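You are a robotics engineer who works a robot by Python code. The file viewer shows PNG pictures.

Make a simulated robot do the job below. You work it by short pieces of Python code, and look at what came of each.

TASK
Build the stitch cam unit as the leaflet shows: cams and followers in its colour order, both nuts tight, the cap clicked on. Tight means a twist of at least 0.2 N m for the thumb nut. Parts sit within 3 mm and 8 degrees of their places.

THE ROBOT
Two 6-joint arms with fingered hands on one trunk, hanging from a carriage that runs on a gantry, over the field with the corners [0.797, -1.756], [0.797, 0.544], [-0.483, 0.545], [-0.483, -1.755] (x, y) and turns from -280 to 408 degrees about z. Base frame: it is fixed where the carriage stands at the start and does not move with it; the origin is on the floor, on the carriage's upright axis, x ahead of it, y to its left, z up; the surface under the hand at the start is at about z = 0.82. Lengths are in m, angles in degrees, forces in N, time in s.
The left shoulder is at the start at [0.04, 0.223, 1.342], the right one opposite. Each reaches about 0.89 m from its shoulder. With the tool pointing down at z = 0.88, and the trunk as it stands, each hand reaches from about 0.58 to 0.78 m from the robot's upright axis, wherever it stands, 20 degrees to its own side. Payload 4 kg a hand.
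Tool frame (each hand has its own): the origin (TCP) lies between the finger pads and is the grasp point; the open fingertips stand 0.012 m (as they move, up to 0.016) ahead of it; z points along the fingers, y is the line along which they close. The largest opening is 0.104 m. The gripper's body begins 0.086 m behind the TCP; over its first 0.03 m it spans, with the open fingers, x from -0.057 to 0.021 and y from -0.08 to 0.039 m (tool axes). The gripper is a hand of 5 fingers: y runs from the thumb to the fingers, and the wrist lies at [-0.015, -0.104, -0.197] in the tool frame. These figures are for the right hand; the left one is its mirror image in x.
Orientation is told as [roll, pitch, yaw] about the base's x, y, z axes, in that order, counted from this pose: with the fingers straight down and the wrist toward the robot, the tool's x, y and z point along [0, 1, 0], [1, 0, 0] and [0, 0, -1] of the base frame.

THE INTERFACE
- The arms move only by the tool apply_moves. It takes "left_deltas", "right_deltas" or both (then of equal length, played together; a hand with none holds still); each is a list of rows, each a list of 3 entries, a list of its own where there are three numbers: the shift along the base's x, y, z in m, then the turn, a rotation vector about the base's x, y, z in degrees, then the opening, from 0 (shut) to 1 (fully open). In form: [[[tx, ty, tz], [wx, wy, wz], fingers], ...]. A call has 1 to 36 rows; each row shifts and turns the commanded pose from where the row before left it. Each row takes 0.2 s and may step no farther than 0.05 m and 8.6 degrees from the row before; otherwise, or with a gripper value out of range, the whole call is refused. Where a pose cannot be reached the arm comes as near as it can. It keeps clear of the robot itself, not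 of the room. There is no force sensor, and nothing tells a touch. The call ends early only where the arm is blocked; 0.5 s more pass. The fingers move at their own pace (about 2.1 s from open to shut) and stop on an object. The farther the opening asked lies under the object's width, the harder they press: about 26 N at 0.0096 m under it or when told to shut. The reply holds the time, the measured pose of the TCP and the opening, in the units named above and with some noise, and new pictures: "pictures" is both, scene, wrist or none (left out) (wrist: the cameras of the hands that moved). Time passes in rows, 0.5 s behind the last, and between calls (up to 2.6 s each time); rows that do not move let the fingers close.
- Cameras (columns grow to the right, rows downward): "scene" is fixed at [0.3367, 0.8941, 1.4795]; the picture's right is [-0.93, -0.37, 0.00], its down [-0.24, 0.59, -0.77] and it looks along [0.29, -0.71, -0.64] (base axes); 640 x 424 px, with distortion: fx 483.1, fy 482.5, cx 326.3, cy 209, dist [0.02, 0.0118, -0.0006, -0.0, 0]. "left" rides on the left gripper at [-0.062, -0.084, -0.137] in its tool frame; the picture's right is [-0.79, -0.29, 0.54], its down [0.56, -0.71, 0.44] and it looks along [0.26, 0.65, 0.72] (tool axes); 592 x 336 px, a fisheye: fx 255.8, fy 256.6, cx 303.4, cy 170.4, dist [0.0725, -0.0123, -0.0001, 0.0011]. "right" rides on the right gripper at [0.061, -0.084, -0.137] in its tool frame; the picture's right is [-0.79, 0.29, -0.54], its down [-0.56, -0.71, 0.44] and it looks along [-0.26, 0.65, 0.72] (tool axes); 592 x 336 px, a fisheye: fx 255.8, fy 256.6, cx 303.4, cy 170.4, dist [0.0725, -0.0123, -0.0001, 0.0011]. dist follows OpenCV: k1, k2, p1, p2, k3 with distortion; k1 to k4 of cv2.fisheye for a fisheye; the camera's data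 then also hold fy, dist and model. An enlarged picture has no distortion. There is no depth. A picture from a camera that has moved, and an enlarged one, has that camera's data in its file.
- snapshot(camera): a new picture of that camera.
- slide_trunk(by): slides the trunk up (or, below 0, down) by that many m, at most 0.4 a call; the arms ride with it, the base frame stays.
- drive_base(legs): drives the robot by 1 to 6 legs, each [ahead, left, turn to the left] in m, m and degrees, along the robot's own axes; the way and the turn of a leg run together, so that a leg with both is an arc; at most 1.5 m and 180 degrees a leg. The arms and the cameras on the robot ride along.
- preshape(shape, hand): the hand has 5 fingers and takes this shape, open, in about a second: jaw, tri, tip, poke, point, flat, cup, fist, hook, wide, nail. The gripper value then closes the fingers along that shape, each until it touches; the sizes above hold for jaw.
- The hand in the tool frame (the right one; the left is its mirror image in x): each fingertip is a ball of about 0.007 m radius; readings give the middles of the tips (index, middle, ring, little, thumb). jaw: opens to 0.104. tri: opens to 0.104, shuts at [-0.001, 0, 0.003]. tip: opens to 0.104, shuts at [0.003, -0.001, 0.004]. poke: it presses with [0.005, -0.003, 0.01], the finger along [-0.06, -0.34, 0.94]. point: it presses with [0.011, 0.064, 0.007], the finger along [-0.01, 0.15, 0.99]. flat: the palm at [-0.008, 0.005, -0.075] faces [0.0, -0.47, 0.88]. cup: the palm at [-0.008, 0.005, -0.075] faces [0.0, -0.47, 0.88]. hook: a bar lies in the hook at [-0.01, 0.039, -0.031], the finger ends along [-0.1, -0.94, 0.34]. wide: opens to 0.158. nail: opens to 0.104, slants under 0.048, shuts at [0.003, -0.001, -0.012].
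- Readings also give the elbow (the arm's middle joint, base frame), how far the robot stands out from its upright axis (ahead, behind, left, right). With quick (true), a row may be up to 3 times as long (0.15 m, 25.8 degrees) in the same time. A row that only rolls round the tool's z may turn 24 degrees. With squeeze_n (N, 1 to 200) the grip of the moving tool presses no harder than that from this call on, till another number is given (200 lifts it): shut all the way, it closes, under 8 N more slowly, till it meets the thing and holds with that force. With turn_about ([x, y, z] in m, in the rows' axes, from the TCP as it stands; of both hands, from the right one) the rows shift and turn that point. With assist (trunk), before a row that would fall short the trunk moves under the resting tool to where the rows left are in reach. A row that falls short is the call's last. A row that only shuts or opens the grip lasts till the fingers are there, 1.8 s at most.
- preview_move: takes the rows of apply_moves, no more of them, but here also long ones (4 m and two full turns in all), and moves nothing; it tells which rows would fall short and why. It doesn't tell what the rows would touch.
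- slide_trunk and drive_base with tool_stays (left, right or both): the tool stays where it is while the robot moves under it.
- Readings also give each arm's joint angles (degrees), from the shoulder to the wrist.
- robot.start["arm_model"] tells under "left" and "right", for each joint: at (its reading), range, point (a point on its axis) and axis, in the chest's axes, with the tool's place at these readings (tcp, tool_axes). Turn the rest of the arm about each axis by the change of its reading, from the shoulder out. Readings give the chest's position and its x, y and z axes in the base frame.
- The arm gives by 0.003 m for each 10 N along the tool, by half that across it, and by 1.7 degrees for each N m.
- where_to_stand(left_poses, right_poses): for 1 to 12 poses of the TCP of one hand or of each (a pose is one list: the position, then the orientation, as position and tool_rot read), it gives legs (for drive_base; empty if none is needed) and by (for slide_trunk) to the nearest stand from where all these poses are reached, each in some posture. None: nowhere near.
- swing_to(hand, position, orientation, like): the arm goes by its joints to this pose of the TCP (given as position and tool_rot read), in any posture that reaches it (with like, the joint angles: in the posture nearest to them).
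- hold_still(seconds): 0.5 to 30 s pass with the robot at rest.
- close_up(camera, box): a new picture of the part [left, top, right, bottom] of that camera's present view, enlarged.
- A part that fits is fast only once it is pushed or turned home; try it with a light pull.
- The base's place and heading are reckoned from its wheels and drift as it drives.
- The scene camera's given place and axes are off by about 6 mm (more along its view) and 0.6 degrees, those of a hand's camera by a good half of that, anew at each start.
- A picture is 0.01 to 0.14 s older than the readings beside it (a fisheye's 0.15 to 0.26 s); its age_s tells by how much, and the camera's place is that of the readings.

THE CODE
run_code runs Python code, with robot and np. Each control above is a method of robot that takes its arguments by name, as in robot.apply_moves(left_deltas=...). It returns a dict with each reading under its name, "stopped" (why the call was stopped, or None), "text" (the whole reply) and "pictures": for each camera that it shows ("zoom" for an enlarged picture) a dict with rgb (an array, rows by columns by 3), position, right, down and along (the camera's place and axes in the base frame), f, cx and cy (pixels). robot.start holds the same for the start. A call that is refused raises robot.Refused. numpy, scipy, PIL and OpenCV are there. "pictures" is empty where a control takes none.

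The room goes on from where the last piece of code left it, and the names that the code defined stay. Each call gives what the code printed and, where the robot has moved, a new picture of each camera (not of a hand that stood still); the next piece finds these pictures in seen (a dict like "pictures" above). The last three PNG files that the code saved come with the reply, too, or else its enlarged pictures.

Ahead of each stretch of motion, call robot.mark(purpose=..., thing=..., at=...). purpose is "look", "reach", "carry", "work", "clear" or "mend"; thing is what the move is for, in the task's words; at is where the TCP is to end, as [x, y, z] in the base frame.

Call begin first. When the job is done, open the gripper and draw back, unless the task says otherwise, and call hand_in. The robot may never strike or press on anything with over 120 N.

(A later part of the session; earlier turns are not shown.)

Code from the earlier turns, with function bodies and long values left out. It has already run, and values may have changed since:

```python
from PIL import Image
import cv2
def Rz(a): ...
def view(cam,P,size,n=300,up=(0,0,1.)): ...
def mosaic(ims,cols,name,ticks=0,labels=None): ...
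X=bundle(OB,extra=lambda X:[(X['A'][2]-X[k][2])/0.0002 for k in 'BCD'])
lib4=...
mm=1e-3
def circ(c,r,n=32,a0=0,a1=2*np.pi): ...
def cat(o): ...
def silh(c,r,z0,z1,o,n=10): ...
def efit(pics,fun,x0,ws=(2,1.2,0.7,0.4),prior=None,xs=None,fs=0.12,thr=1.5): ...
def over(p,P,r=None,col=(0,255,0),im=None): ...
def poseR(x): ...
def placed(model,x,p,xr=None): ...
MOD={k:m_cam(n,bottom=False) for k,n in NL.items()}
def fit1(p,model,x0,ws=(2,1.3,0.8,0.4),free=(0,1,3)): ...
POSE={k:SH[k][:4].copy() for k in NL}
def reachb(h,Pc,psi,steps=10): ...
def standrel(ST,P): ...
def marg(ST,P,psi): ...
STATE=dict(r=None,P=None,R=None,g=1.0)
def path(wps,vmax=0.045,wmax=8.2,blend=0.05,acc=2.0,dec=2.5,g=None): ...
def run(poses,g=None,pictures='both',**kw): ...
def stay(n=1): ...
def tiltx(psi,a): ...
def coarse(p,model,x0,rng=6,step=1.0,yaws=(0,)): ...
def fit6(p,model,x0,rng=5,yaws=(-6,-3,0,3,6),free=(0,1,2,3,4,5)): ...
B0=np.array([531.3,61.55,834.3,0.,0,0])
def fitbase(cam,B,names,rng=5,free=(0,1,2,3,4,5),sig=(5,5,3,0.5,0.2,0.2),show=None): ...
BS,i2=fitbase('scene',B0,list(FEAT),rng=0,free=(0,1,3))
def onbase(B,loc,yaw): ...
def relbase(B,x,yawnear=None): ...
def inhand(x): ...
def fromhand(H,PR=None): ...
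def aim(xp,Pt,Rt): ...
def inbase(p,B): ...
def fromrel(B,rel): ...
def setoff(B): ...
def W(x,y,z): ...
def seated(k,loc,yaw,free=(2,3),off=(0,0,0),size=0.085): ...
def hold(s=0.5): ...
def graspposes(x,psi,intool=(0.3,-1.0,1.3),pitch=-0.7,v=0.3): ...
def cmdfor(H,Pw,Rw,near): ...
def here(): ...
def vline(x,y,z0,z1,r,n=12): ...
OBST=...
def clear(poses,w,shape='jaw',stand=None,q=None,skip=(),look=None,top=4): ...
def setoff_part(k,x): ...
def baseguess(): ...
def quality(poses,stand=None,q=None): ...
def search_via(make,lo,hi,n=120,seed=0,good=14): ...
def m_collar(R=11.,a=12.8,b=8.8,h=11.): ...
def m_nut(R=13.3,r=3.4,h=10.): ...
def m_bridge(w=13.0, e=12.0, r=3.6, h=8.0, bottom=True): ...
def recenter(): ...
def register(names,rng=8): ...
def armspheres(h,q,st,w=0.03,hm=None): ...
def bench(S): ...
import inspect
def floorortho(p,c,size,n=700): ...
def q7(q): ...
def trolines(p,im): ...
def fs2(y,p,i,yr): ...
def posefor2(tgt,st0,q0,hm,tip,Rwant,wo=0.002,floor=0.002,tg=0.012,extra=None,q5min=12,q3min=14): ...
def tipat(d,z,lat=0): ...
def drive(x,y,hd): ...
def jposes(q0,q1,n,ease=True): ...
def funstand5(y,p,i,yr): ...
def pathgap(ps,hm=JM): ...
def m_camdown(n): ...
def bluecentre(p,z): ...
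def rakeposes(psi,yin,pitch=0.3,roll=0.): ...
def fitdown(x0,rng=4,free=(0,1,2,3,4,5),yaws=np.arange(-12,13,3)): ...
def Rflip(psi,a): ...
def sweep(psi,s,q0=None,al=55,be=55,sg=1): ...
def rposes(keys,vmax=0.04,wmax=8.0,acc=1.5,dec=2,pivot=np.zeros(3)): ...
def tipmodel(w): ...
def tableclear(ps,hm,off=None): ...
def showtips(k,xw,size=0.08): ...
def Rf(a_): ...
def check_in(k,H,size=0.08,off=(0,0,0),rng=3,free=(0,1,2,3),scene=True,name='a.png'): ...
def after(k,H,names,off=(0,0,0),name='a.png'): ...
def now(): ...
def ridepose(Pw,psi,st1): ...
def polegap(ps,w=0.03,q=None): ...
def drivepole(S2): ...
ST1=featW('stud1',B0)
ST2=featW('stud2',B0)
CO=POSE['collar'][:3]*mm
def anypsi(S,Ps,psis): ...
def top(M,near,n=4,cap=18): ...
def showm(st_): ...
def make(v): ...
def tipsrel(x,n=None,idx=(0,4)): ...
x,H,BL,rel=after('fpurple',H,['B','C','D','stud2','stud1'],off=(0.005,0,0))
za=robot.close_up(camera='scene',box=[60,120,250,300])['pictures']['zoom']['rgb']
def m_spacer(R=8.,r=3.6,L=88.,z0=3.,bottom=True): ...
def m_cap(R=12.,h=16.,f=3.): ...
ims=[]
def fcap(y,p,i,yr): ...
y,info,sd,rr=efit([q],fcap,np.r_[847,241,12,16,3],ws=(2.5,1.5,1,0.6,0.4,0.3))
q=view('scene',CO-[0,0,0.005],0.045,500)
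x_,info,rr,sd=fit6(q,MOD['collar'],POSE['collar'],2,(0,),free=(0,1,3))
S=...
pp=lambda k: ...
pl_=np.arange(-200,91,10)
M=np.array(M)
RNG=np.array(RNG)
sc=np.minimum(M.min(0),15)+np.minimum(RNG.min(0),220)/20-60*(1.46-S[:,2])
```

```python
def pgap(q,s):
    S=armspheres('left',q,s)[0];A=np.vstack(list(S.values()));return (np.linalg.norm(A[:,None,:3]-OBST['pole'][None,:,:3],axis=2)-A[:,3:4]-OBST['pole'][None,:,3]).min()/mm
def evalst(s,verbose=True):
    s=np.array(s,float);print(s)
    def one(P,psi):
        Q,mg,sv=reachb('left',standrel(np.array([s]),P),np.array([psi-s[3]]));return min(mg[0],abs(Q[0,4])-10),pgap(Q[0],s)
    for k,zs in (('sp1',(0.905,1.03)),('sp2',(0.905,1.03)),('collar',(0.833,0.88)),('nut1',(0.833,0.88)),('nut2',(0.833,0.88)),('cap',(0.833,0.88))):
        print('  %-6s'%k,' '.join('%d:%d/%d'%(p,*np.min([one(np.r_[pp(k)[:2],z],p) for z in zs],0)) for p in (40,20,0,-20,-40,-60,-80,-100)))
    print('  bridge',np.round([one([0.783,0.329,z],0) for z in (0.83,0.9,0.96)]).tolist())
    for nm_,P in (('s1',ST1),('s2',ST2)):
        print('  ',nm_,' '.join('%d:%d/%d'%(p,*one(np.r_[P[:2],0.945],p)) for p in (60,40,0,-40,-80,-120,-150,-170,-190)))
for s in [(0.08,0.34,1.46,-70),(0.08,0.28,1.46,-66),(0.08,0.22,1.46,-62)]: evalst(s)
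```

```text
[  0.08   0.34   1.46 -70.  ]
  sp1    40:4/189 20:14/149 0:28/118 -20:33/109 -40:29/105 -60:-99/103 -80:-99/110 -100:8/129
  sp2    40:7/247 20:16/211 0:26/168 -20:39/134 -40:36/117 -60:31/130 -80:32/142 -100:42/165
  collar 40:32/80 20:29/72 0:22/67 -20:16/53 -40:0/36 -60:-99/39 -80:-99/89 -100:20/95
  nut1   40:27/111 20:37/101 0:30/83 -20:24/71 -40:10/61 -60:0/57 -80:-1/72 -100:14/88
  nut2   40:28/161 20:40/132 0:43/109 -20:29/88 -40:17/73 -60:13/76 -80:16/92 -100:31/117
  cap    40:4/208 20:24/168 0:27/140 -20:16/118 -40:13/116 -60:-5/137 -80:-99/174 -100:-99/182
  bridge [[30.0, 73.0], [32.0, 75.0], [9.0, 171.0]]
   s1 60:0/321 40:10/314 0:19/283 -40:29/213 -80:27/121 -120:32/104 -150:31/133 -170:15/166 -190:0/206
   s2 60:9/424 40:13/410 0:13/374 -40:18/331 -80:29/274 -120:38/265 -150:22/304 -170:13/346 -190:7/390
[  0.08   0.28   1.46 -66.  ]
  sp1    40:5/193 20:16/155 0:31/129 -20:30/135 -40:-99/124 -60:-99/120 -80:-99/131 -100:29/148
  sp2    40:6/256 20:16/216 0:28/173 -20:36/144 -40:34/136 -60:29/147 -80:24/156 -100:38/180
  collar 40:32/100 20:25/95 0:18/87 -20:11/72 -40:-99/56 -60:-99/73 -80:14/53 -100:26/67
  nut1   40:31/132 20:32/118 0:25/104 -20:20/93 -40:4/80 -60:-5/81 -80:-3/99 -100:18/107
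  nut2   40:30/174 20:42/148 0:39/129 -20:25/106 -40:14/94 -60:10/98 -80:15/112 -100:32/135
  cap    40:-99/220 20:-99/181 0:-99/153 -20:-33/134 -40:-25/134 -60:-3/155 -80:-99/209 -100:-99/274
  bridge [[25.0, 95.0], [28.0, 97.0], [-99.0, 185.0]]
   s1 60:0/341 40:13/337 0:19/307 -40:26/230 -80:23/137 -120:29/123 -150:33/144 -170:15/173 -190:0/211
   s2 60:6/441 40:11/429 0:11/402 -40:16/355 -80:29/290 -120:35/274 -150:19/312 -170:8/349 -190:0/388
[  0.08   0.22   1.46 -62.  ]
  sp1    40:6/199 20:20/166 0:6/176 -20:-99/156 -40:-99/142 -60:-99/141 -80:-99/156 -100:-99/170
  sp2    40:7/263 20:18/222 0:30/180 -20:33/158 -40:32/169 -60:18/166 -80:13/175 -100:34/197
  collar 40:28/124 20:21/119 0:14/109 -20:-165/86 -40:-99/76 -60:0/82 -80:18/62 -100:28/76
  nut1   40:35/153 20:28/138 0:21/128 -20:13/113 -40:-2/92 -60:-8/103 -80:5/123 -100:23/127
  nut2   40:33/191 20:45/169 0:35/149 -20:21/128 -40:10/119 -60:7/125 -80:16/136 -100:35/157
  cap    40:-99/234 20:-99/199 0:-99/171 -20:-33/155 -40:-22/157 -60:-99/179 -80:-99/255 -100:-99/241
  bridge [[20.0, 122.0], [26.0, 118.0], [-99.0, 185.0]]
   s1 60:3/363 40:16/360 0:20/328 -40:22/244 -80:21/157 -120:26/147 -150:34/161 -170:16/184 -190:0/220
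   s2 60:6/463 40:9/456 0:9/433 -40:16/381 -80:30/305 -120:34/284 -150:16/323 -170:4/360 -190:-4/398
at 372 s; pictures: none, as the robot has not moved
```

```python
S5=np.array([0.08,0.34,1.46,-70.])
for k in ('sp1','sp2'): OBST[k]=vline(*pp(k)[:2],0.83,0.912,0.008)
Pr,pr_=ridepose(W(*pp('sp1')[:2],0.962),0,S5);print(Pr,pr_)
psA=path([([*STATE['P'][:2],0.968],STATE['psi'],0.8,here()),([0.57,0.15,0.97],10,1,tiltx(10,-2)),(Pr,pr_,1,tiltx(pr_,-2))],blend=[0.012,0.08])
with Sim() as s_:
    m_=quality(psA);print(m_);polegap(psA);s_.go(psA,0.032,shape='tri',skip=('pin1','pin2'));drivepole(S5);s_.drive(S5,0.032)
if m_[0]>5:
    robot.mark(purpose='clear',thing='purple follower',at=[0.533,-0.003,0.968])
    run(stay(1),0.032/0.104,pictures='none')
    robot.mark(purpose='reach',thing='spacer',at=[0.728,0.165,0.907])
    r=run(psA,pictures='none')
    i0=seated('fpurple',(0,-66.7,77),90,off=(0,0.005,0))
    r=drive(*S5[[0,1,3]]);r=hold()
    i1=seated('fpurple',(0,-66.7,77),90,off=(0,0.005,0));i2=seated('purple',(0,0,77),90)
    Bw=register(['nut2','cap','nut1','collar'],8)
    mosaic([i0,i1,i2],3,'c.png')
```

```text
[0.5399 0.3989 0.9621] 30.299999999999997
(np.float64(13.046107062420623), np.float64(8.111903001471653))
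pole 140 ('fingers', 12)
rows 13 margin 13@1 dq 8 err 0.0000 q [ -9.  32.  96.  -7. -76.  80.] | thumb-shaft 14@3, thumb-stud1 16@4, fingers-shaft 25@0, fingers-stud2 35@1
drive pole 128
drive -> [0.729 0.166 0.962] 0 nearest 35 ('thumb', 'sp1')
t 373.2 stopped None pos [0.5334, -0.0029, 0.9121] rot [0.1, -2.0, -0.7] w 0.0324 q [30.4, -9.2, 0.0, 43.5, -43.9, -51.0, 63.0] base [-0.1093, 0.2206, -39.7] chest z 1.4603
  tips [[-0.009, 0.0228, 0.0038], [0.0094, 0.0227, 0.0045], [0.0254, -0.0062, -0.0552], [0.0421, -0.0103, -0.0621], [0.0012, -0.0238, 0.0031]]
  err mm [-0.2 -1.  -0.2] deg [-0.16 -0.08 -0.17]
t 376.2 stopped None pos [0.5386, 0.3972, 0.9654] rot [-0.4, -2.4, 29.9] w 0.0324 q [-10.0, 31.6, 0.0, 96.9, -7.4, -76.0, 79.8] base [-0.1093, 0.2206, -39.7] chest z 1.4603
  tips [[-0.009, 0.0228, 0.0038], [0.0094, 0.0227, 0.0045], [0.0254, -0.0062, -0.0552], [0.0421, -0.0103, -0.0621], [0.0012, -0.0238, 0.0031]]
  err mm [-1.3 -1.7  3.3] deg [-0.15 -0.55 -0.42]
fpurple seated [  0.   -66.7   77.45  91.82   0.     0.  ] [(0.08, 0.204)]

ride vs reading mm [ 4.7  1.5 -2.1]
t 378.2 stopped None pos [0.7232, 0.1601, 0.9635] rot [-0.3, -2.3, -0.5] w 0.0324 q [-10.0, 31.6, 0.0, 96.8, -7.4, -76.0, 79.7] base [0.0795, 0.3372, -70.1] chest z 1.4596
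  tips [[-0.009, 0.0228, 0.0038], [0.0094, 0.0227, 0.0045], [0.0254, -0.0062, -0.0552], [0.0421, -0.0103, -0.0621], [0.0012, -0.0238, 0.0031]]
t 378.8 stopped None pos [0.7235, 0.1601, 0.9635] rot [-0.3, -2.3, -0.6] w 0.0324 q [-10.0, 31.6, 0.0, 96.8, -7.4, -76.0, 79.7] base [0.0798, 0.3374, -70.2] chest z 1.4596
  tips [[-0.009, 0.0228, 0.0038], [0.0094, 0.0227, 0.0045], [0.0254, -0.0062, -0.0552], [0.0421, -0.0103, -0.0621], [0.0012, -0.0238, 0.0031]]
  err mm [-4.4 -1.5  2.1]
fpurple seated [  0.  -66.7  77.   90.    0.    0. ] [(0.0, nan)]
purple seated [ 0.    0.   76.63 87.69  0.    0.  ] [(0.08, 0.11)]
   nut2 [ 1.24  0.9  -2.64  0.82] [(0.75, 0.092)]
   cap [ 1.5   0.72 -1.76 29.7 ] [(0.43, 0.108)]
world in cam frame [ 1.24  0.9  -2.64  0.    0.    0.  ] res 0.0
off [ 6.2  3.  -5.2] 0.54
at 379 s; pictures: scene, right, left, c.png
```

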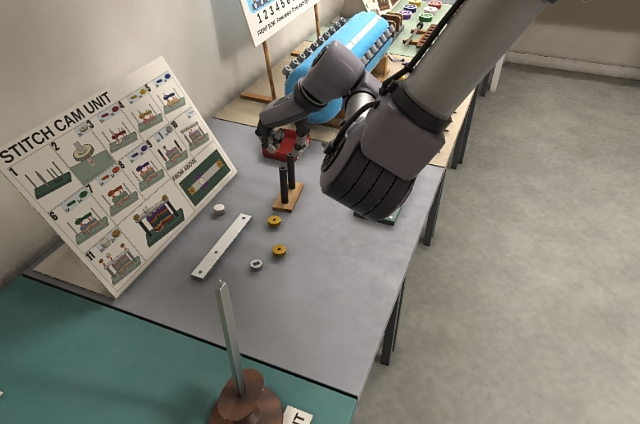

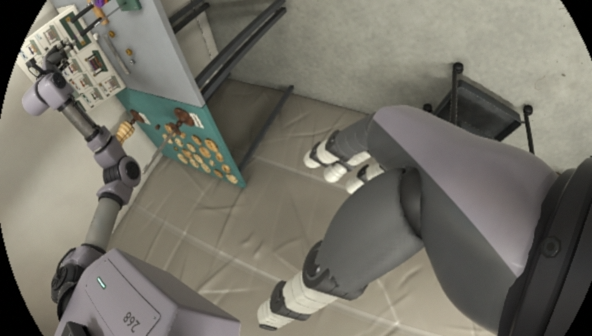

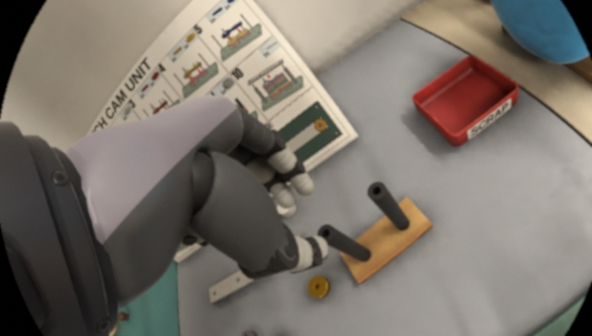

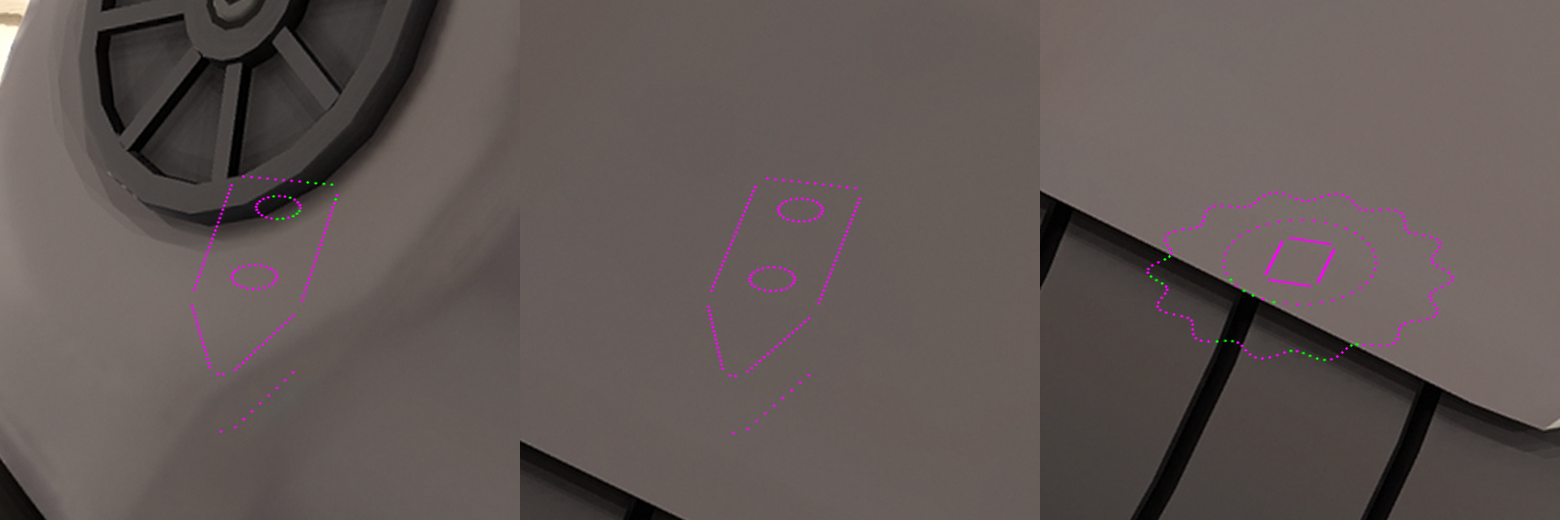

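```python
MOD['sp1']=MOD['sp2']=m_spacer(7.92,3.6,89.)
recenter()
ims=[];xs={}
for k in ('sp1','sp2'):
    x0=POSE[k].copy();x0[:3]+=[1,0.8,-1]
    q=view('left',x0[:3]*mm-[0,0,0.04],0.08,600);x,info,rr,sd=fit6(q,MOD[k],x0,4,(0,),free=(0,1,2));print(k,np.round(x[:3]-POSE[k][:3],2),info,np.round(sd,2),'in tool',np.round(inhand(x)[0]/mm,1));xs[k]=x
    ims.append(over(q,placed(MOD[k],x,q)[0],rr[0]))
mosaic(ims,2,'c.png')
```

```text
sp1 [ 0.13 -0.05 -0.62] [(0.88, 0.039)] [0.09 0.06 0.2 ] in tool [ 6.3  3.1 45.4]
sp2 [-0.07 -0.36 -0.29] [(0.94, 0.024)] [0.09 0.02 0.18] in tool [-47.3  11.6  45.8]
at 379 s; pictures: c.png
```

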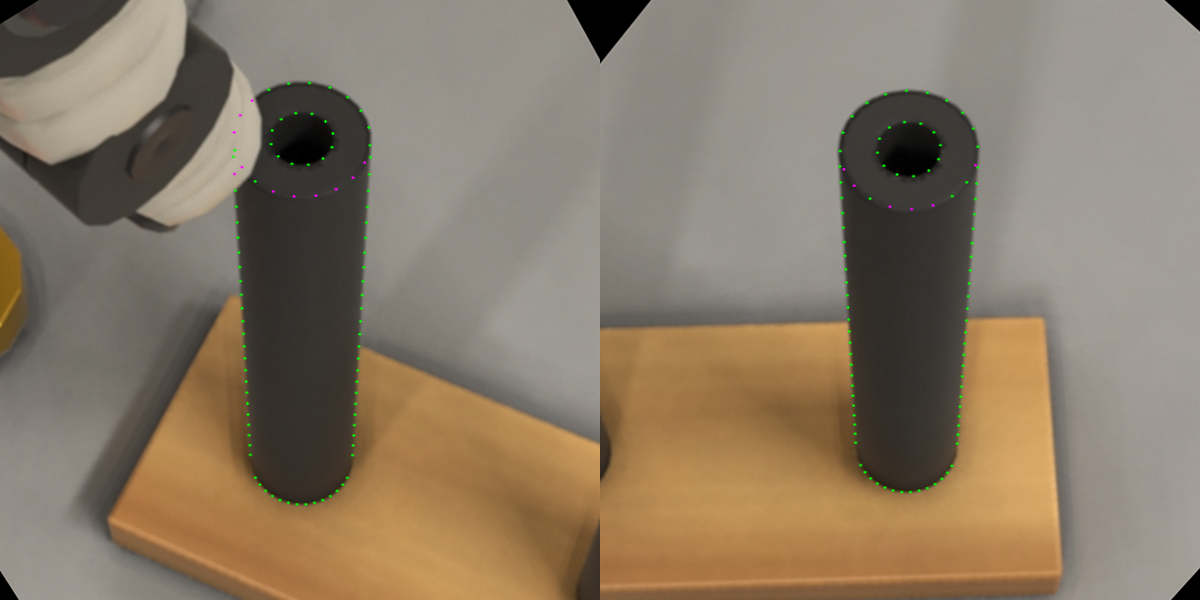

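```python
x=xs['sp1'];setoff_part('sp1',x);STATE['dyaw']=0.3
ps,H=graspposes(x,0,intool=(1.0,0.3,-9),pitch=-2.0,v=0.3)
r=run(ps,pictures='none');r=hold()
def seesp(k,x0,rng=3,free=(0,1,2),cam='left'):
    q=view(cam,x0[:3]*mm-[0,0,0.035],0.08 if cam=='left' else 0.11,600);x,info,rr,sd=fit6(q,MOD[k],x0,rng,(0,),free=free);H=inhand(x)
    print(k,np.round(x,2),info,'in tool',np.round(H[0]/mm,1));return x,H,over(q,placed(MOD[k],x,q)[0],rr[0])
x,H,im=seesp('sp1',fromhand(H))
mosaic([im,view('scene',pp('sp1')-[0,0,0.02],0.1,600)],2,'c.png')
```

```text
offset [ 0.4  0.2 -0.9] 0.54
grasp delta [  5.    5.  -54.3] 0.6
t 381.0 stopped None pos [0.728, 0.1672, 0.9093] rot [0.2, -2.0, -0.1] w 0.0324 q [-8.0, 27.4, 0.0, 85.6, -11.7, -67.2, 80.3] base [0.0799, 0.3374, -70.2] chest z 1.4596
  tips [[-0.009, 0.0228, 0.0038], [0.0094, 0.0227, 0.0045], [0.0254, -0.0062, -0.0552], [0.0421, -0.0103, -0.0621], [0.0012, -0.0238, 0.0031]]
  err mm [-0.2  2.4 -0.1] deg [-0.16 -0.29 -0.64]
t 381.5 stopped None pos [0.7282, 0.1673, 0.9093] rot [0.2, -2.0, -0.1] w 0.0324 q [-8.0, 27.4, 0.0, 85.6, -11.7, -67.2, 80.3] base [0.0799, 0.3374, -70.2] chest z 1.4596
  tips [[-0.009, 0.0228, 0.0038], [0.0094, 0.0227, 0.0045], [0.0254, -0.0062, -0.0552], [0.0421, -0.0103, -0.0621], [0.0012, -0.0238, 0.0031]]
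  err mm [ 0.   2.5 -0.1]
sp1 [727.19 165.85 918.78  -0.1    0.18  -0.01] [(0.85, 0.076)] in tool [ -0.3  -0.  -10.4]
at 382 s; pictures: scene, left, c.png
```

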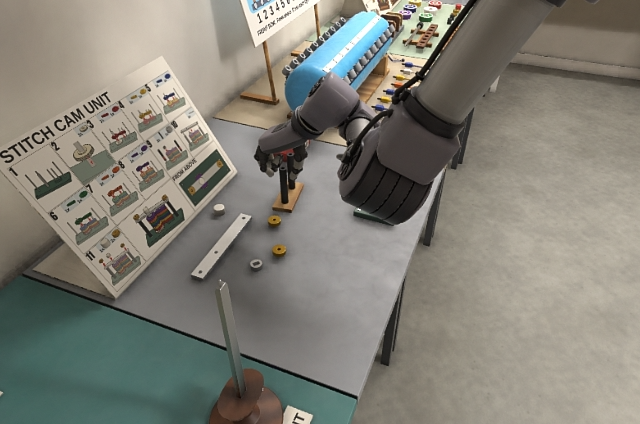

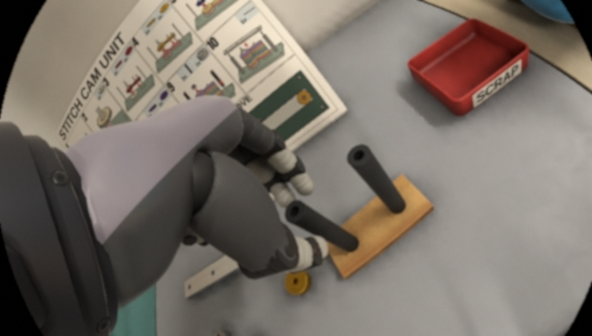

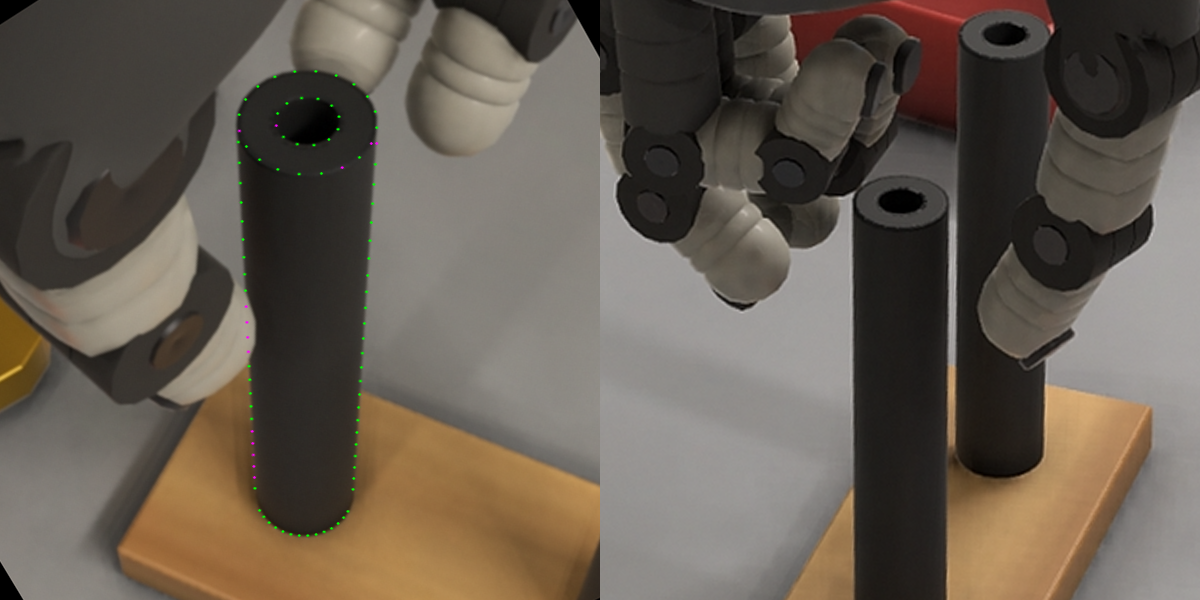

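```python
P=STATE['P']+STATE['R']@np.array([-1.2,0,0])*mm
r=run([(P,STATE['R'],STATE['psi'])]*4,[STATE['g']]+[0.006/0.104]*3,pictures='none',squeeze_n=10);r=hold()
x,H,im=seesp('sp1',fromhand((H[0]+[0.001,0,0],H[1])),free=(0,1,2,4,5))
mosaic([im,view('scene',pp('sp1')-[0,0,0.03],0.13,600)],2,'c.png')
```

```text
t 383.4 stopped None pos [0.7282, 0.1647, 0.9089] rot [0.2, -2.2, -0.1] w 0.009 q [-7.7, 27.2, 0.0, 85.5, -11.9, -67.3, 80.2] base [0.0799, 0.3374, -70.2] chest z 1.4596
  tips [[-0.006, 0.0115, 0.004], [0.0103, 0.0097, 0.0044], [0.0268, -0.007, -0.0639], [0.0421, -0.0095, -0.0683], [0.0005, -0.0129, 0.0029]]
  err mm [-0.   1.1 -0.5] deg [-0.16 -0.49 -0.64]
t 383.9 stopped None pos [0.7282, 0.1647, 0.9089] rot [0.1, -2.0, -0.1] w 0.0098 q [-7.7, 27.2, 0.0, 85.5, -11.8, -67.3, 80.2] base [0.0799, 0.3374, -70.2] chest z 1.4596
  tips [[-0.006, 0.0115, 0.004], [0.0103, 0.0097, 0.0044], [0.027, -0.0054, -0.065], [0.0434, -0.008, -0.07], [-0.0002, -0.0116, 0.0017]]
  err mm [-0.   1.1 -0.5]
sp1 [730.37 166.68 918.57  -0.19  -0.64   0.84] [(0.76, 0.028)] in tool [ 1.9  2.3 -9.9]
at 384 s; pictures: scene, left, c.png
```

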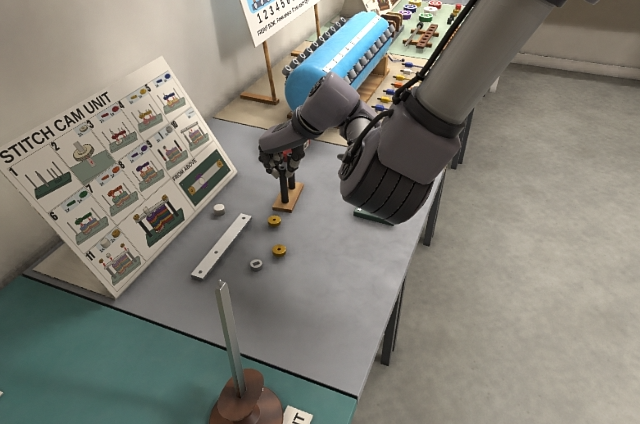

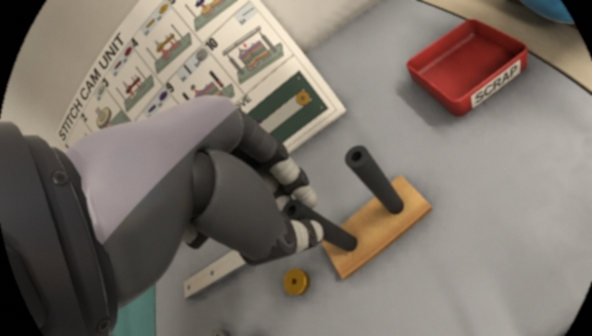

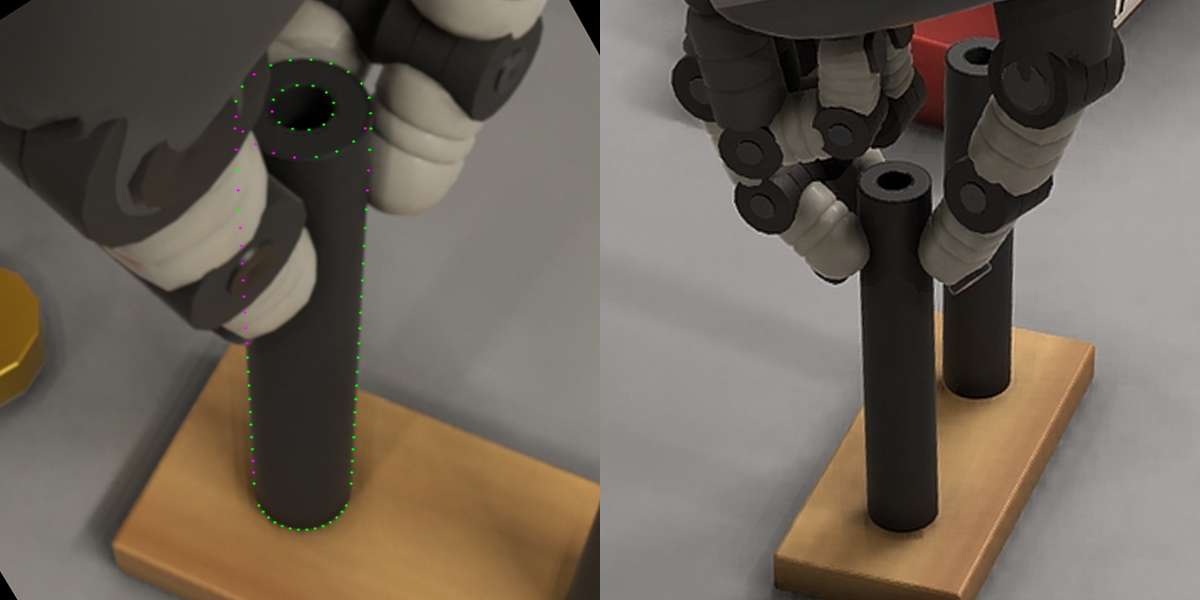

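```python
def carry_sp(k,H,loc,near,lo,hi,relieve=(0,0)):
    Hu=(H[0],(poseR(np.r_[0,0,0,0,0,0]).T@STATE['R']).T@Rz(STATE['psi']))
    P,psi,tl=cmdfor(Hu,*onbase(B0,loc,near),near);print('to',P,psi,tl);p0=STATE['P']+np.r_[relieve,0]
    def make(v): return path([(p0+[0,0,0.008],STATE['psi'],0.2,here()),(p0+[0,0,0.095],STATE['psi'],0.55,here()),([v[0],v[1],P[2]+0.014],v[2],1,tiltx(v[2],-2)),(P+[0,0,0.012],psi,0.9,tl),(P,psi,0.25,tl)],blend=[0.003,0.02,0.04,0.01])
    ps=search_via(make,lo,hi,14);clear(ps,0.012,'tri',skip=(k,),look=P);return ps
def measure_sp(k,H,BL,names,name='a.png',rng=4,brng=4):
    BL,i1=fitbase('left',BL,names,rng=brng);rel0=relbase(BL,fromhand(H));o=np.array([0,0,-0.042])
    pl=inbase(view('left',fromrel(BL,rel0)[:3]*mm+[0,0,-0.03],0.08,600),BL);psn=inbase(view('scene',fromrel(BS,rel0)[:3]*mm+o,0.115,600),BS)
    out=[]
    for p in (pl,psn):
        best=None
        for tx in ((-3,-1.5,0,1.5,3) if rng else (0,)):
            for ty in ((-3,-1.5,0,1.5,3) if rng else (0,)):
                x0=rel0+[0,0,0,0,tx,ty] if p is pl else out[0]+[0,0,0,0,0,0]
                if p is psn and (tx or ty): continue
                x0=coarse(p,MOD[k],x0,2.5,0.5) if rng else x0
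                f=fit1(p,MOD[k],x0,ws=(1.5,0.8,0.4),free=(0,1,4,5))
                if best is None or f[1][0][0]>best[1][0][0]: best=f
        out.append(best[0]);print('  ',np.round(best[0],2),best[1])
    rel,info,rr,sd=fit1([pl,psn],MOD[k],out[0],ws=(2.5,1.5,1.0,0.6,0.4,0.3),free=(0,1,2,4,5))
    x=fromrel(BL,rel);H=inhand(x);bt=rel[:3]+poseR(rel)@[0,0,-89.]
    print(k,'JOINT rel',np.round(rel,2),'bottom',np.round(bt,2),info,'sd',np.round(sd,2),'in tool',np.round(H[0]/mm,2))
    ims=[over(p,placed(MOD[k],rel,p)[0],r_) for p,r_ in zip((pl,psn),rr)];strip=np.zeros((100,1200,3),np.uint8)
    for j,i in enumerate(i1[:10]): strip[:,j*100:j*100+100]=cv2.resize(i,(100,100),interpolation=cv2.INTER_AREA)
    Image.fromarray(np.vstack([np.hstack(ims),strip])).save(name);return x,H,BL,rel
ps=carry_sp('sp1',H,(0,56.2,207.5),0,(0.62,0.13,-5),(0.68,0.16,5),relieve=(-0.0015,-0.0007))
m_=quality(ps);print(m_)
if m_[0]>5:
    robot.mark(purpose='carry',thing='spacer',at=[0.531,0.118,0.913])
    r=run(ps);r=hold();del OBST['sp1']
    x,H,BL,rel=measure_sp('sp1',H,baseguess(),['A','B','D','shaft','stud2','stud1'])
```

```text
to [0.5297 0.1161 1.031 ] 0.30000000000001137 [ 0.3704 -1.7055  0.    ]
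via [0.62  0.136 5.   ] margin 16 dq 9 rows 13 length 0.30
rows 13 margin 16@8 dq 9 err 0.0000 q [ -8.  -6. 117. -42. -92.  61.] | fingers-sp2 28@1, thumb-sp2 40@0, palm-sp2 73@0, thumb-stud1 75@12 | sight arm 100, barrel 78, cam 144
(np.float64(15.661500821498933), np.float64(8.779405773987058))
t 386.8 stopped None pos [0.5284, 0.1185, 1.0313] rot [0.0, -1.9, 0.0] w 0.0093 q [-8.3, -5.6, 0.0, 117.9, -41.3, -91.9, 60.6] base [0.0799, 0.3374, -70.2] chest z 1.4596
  tips [[-0.006, 0.0115, 0.004], [0.0109, 0.0102, 0.0035], [0.0269, -0.0039, -0.0659], [0.043, -0.0066, -0.0718], [0.0001, -0.0129, 0.0034]]
  err mm [-1.3  2.4  0.3] deg [-0.36 -0.19 -0.31]
t 387.3 stopped None pos [0.5284, 0.1184, 1.0313] rot [-0.1, -1.9, 0.0] w 0.0094 q [-8.3, -5.6, 0.0, 118.0, -41.2, -91.9, 60.6] base [0.0799, 0.3374, -70.2] chest z 1.4596
  tips [[-0.006, 0.0115, 0.004], [0.0109, 0.0102, 0.0035], [0.0269, -0.0039, -0.0659], [0.043, -0.0066, -0.0718], [0.0001, -0.0129, 0.0034]]
  err mm [-1.3  2.3  0.3]
left base [530.43  61.49 833.8   -0.09  -0.04   0.13] sd [0.03 0.02 0.08 0.02 0.02 0.03] {'A': 0.7, 'B': 1.0, 'D': 1.0, 'shaft': 0.68, 'stud2': 0.94, 'stud1': 0.47}
   [ -1.69  58.78 207.41   0.02   0.69   0.64] [(0.82, 0.028)]
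   [ -2.08  55.29 207.41   0.02   1.07   0.38] [(0.85, 0.049)]
sp1 JOINT rel [ -2.83  58.07 209.     0.02   0.86   0.28] bottom [ -3.27  59.4  120.01] [(0.79, 0.075), (0.84, 0.075)] sd [0.03 0.04 0.03 0.04 0.03] in tool [  0.83   1.13 -11.5 ]
at 387 s; pictures: scene, left, a.png
```

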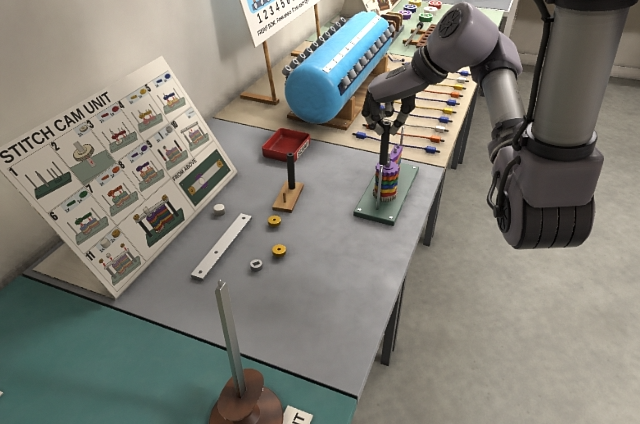

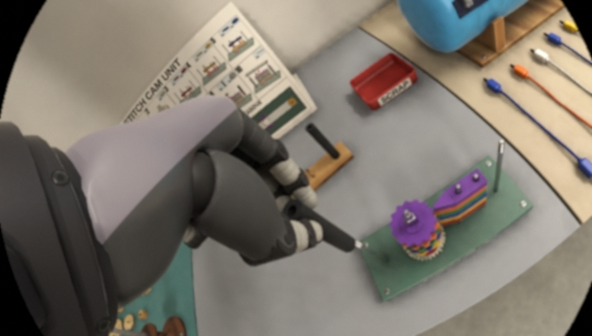

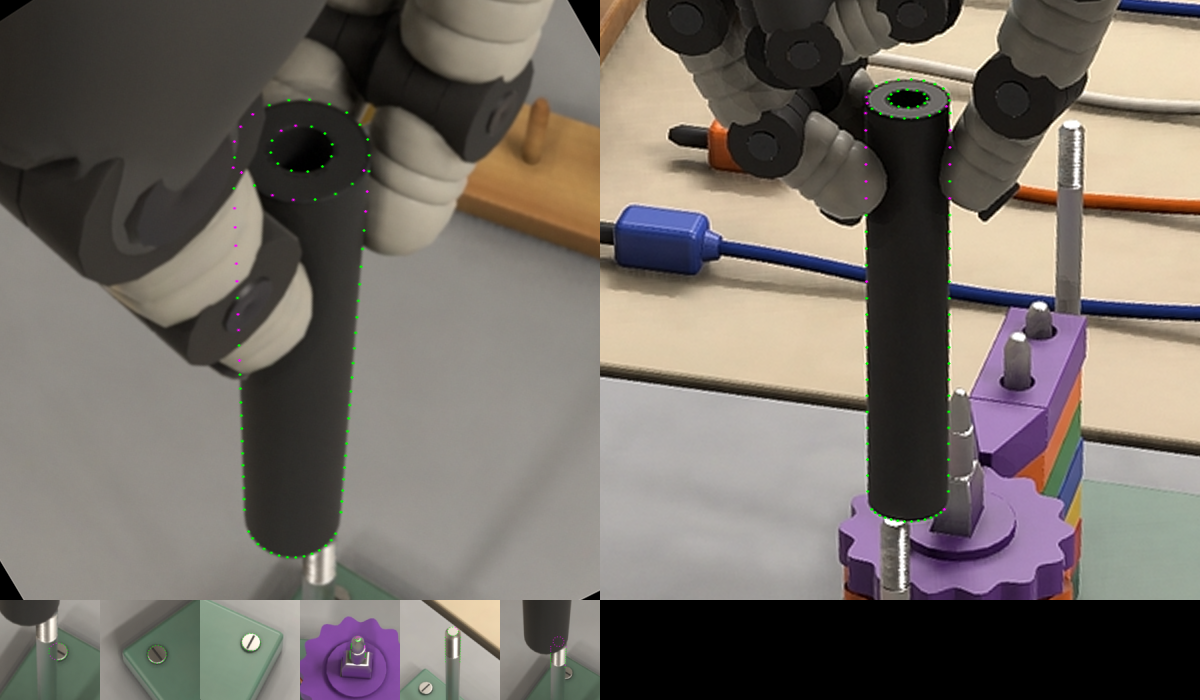

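```python
setoff(BL)
def goto(x,BL,loc,yaw,v=0.08,tilt=True,pre=None):
    Pt,Rt=onbase(BL,loc,yaw)
    P,psi,tl=aim(x,Pt,Rt);print('delta',np.round((P-STATE['P'])/mm,1),round(psi-STATE['psi'],2),np.round(tl-here(),2))
    w=[(P,psi,v,tl)] if pre is None else [([P[0],P[1],STATE['P'][2]-pre*mm],psi,0.08,tl),(P,psi,v,tl)]
    return path(w,blend=0.002,acc=0,dec=1.5)
r=run(goto(x,BL,(0,56.2,204),rel[3]),pictures='none');r=hold()
x,H,BL,rel=measure_sp('sp1',H,baseguess(),['B','D','shaft','stud2','pin1','pin2'],rng=0,brng=3)
```

```text
offset cmd-world [ 2.  -2.6 -0.8] 0.28
delta [ 2.9 -2.1 -5. ] 0.02 [-0.86 -0.28  0.  ]
t 388.4 stopped None pos [0.5316, 0.1151, 1.0268] rot [-0.8, -2.1, -0.1] w 0.0094 q [-8.5, -4.9, 0.0, 116.9, -40.6, -90.4, 62.2] base [0.0799, 0.3374, -70.2] chest z 1.4596
  tips [[-0.006, 0.0115, 0.004], [0.0109, 0.0102, 0.0035], [0.0269, -0.0039, -0.0659], [0.043, -0.0066, -0.0718], [0.0001, -0.0129, 0.0034]]
  err mm [-0.9  1.   0.8] deg [-0.3  -0.12 -0.44]
t 388.9 stopped None pos [0.5317, 0.1151, 1.0272] rot [-0.8, -2.1, -0.1] w 0.0094 q [-8.5, -4.9, 0.0, 116.9, -40.6, -90.5, 62.1] base [0.0799, 0.3374, -70.2] chest z 1.4596
  tips [[-0.006, 0.0115, 0.004], [0.0109, 0.0102, 0.0035], [0.0269, -0.0039, -0.0659], [0.043, -0.0066, -0.0718], [0.0001, -0.0129, 0.0034]]
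  err mm [-0.8  1.   1.2]
left base [531.21  62.2  833.71   0.04  -0.04  -0.12] sd [0.04 0.03 0.08 0.02 0.02 0.03] {'B': 1.0, 'D': 1.0, 'shaft': 0.76, 'stud2': 0.81, 'pin1': 0.62, 'pin2': 0.56}
   [  0.97  55.   203.34  -0.01   0.27  -0.02] [(0.85, 0.065)]
   [  0.85  55.11 203.34  -0.01   0.08  -0.  ] [(0.85, 0.057)]
sp1 JOINT rel [  0.89  55.04 203.34  -0.01   0.2    0.01] bottom [  0.88  55.35 114.34] [(0.83, 0.081), (0.86, 0.066)] sd [0.03 0.04 0.03 0.04 0.03] in tool [  0.73   0.91 -11.52]
at 389 s; pictures: scene, left, a.png
```

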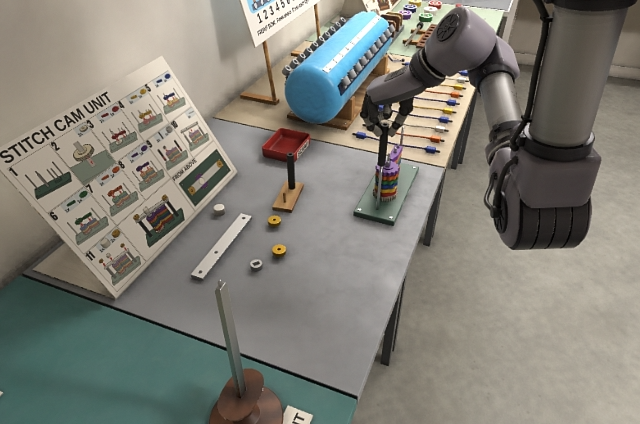

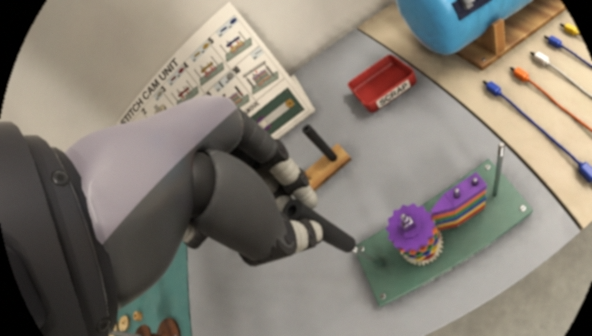

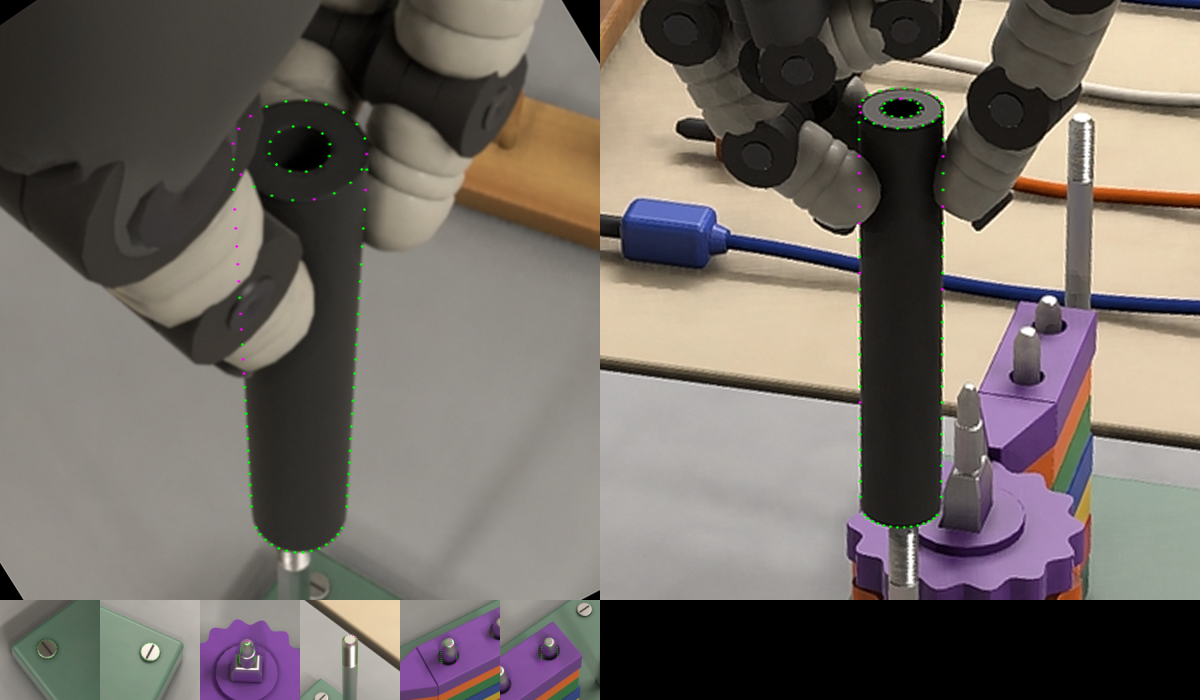

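```python
setoff(BL)
r=run(goto(x,BL,(0,56.2,190),rel[3],v=0.1,pre=0.7),pictures='none')
z0=H[0][2]
x,H,BL,rel=measure_sp('sp1',H,baseguess(),['B','D','shaft','stud2','pin1','pin2'],rng=0,brng=3,name='b.png')
if abs(H[0][2]-z0)<0.0012 and rel[2]<193:
    ps=goto(x,BL,(0,56.2,89.6),rel[3],v=0.4);clear(ps,0.012,'tri',skip=('stud1',))
    r=run(ps,pictures='none');r=hold()
    x,H,BL,rel=measure_sp('sp1',H,baseguess(),['B','D','shaft','stud2','pin1','pin2'],rng=0,brng=3)
```

```text
offset cmd-world [ 0.9 -1.6 -0.1] 0.31
delta [ -0.9   1.1 -13.3] 0.0 [-0.2  -0.01  0.  ]
t 389.9 stopped None pos [0.5308, 0.1172, 1.0122] rot [-0.8, -2.1, -0.1] w 0.0094 q [-9.5, -4.8, 0.0, 115.1, -40.5, -88.3, 63.9] base [0.0799, 0.3374, -70.2] chest z 1.4596
  tips [[-0.006, 0.0115, 0.004], [0.0109, 0.0102, 0.0035], [0.0269, -0.0039, -0.0659], [0.043, -0.0066, -0.0718], [0.0001, -0.0129, 0.0034]]
  err mm [-0.9  2.  -0.4] deg [-0.1  -0.11 -0.43]
left base [532.89  61.59 831.95  -0.1   -0.01  -0.14] sd [0.04 0.03 0.08 0.02 0.03 0.03] {'B': 1.0, 'D': 0.8, 'shaft': 0.65, 'stud2': 1.0, 'pin1': 0.53, 'pin2': 0.41}
   [ -0.19  56.31 190.27   0.02   0.36  -0.11] [(0.86, 0.064)]
   [ -0.21  57.62 190.27   0.02  -0.    -0.07] [(0.77, 0.08)]
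sp1 JOINT rel [  0.11  56.58 189.71   0.02   0.24  -0.02] bottom [  0.14  56.95 100.71] [(0.81, 0.051), (0.76, 0.094)] sd [0.03 0.04 0.03 0.04 0.04] in tool [  0.97   1.25 -10.95]
delta [   0.1   -0.4 -100.1] 0.0 [-0.24  0.02  0.  ]
rows 7 margin 18@0 dq 3 err 0.0000 q [-12.  -4.  98. -41. -74.  77.] | fingers-shaft 37@6, thumb-shaft 44@6, palm-shaft 58@6, fingers-pin1 93@6
t 391.6 stopped None pos [0.5297, 0.1161, 0.9116] rot [-1.1, -2.3, 0.0] w 0.0094 q [-12.0, -3.4, 0.0, 98.2, -41.3, -73.4, 77.2] base [0.0799, 0.3374, -70.2] chest z 1.4596
  tips [[-0.006, 0.0115, 0.004], [0.0104, 0.0097, 0.0034], [0.0269, -0.0039, -0.0659], [0.043, -0.0066, -0.0718], [0.0001, -0.0129, 0.0034]]
  err mm [-2.1  1.3 -0.9] deg [-0.16 -0.33 -0.34]
t 392.1 stopped None pos [0.5295, 0.1161, 0.9119] rot [-1.1, -2.2, 0.0] w 0.0094 q [-12.1, -3.5, 0.0, 98.2, -41.2, -73.4, 77.2] base [0.0799, 0.3374, -70.2] chest z 1.4596
  tips [[-0.006, 0.0115, 0.004], [0.0104, 0.0097, 0.0034], [0.0269, -0.0039, -0.0659], [0.043, -0.0066, -0.0718], [0.0001, -0.0129, 0.0034]]
  err mm [-2.3  1.3 -0.6]
left base [531.62  60.78 833.25   0.04  -0.12  -0.08] sd [0.04 0.03 0.05 0.02 0.02 0.04] {'B': 1.0, 'D': 1.0, 'shaft': 0.85, 'stud2': 1.0, 'pin1': 0.53, 'pin2': 0.31}
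   [ 0.11 55.76 89.1   0.   -0.13  0.02] [(0.69, 0.099)]
   [-0.15 54.74 89.1   0.    0.02 -0.04] [(0.63, 0.07)]
sp1 JOINT rel [-0.4  55.48 89.68  0.   -0.02 -0.12] bottom [-0.21 55.44  0.68] [(0.68, 0.087), (0.65, 0.07)] sd [0.03 0.04 0.03 0.04 0.04] in tool [  0.73   0.95 -11.54]
at 392 s; pictures: scene, left, b.png, a.png
```

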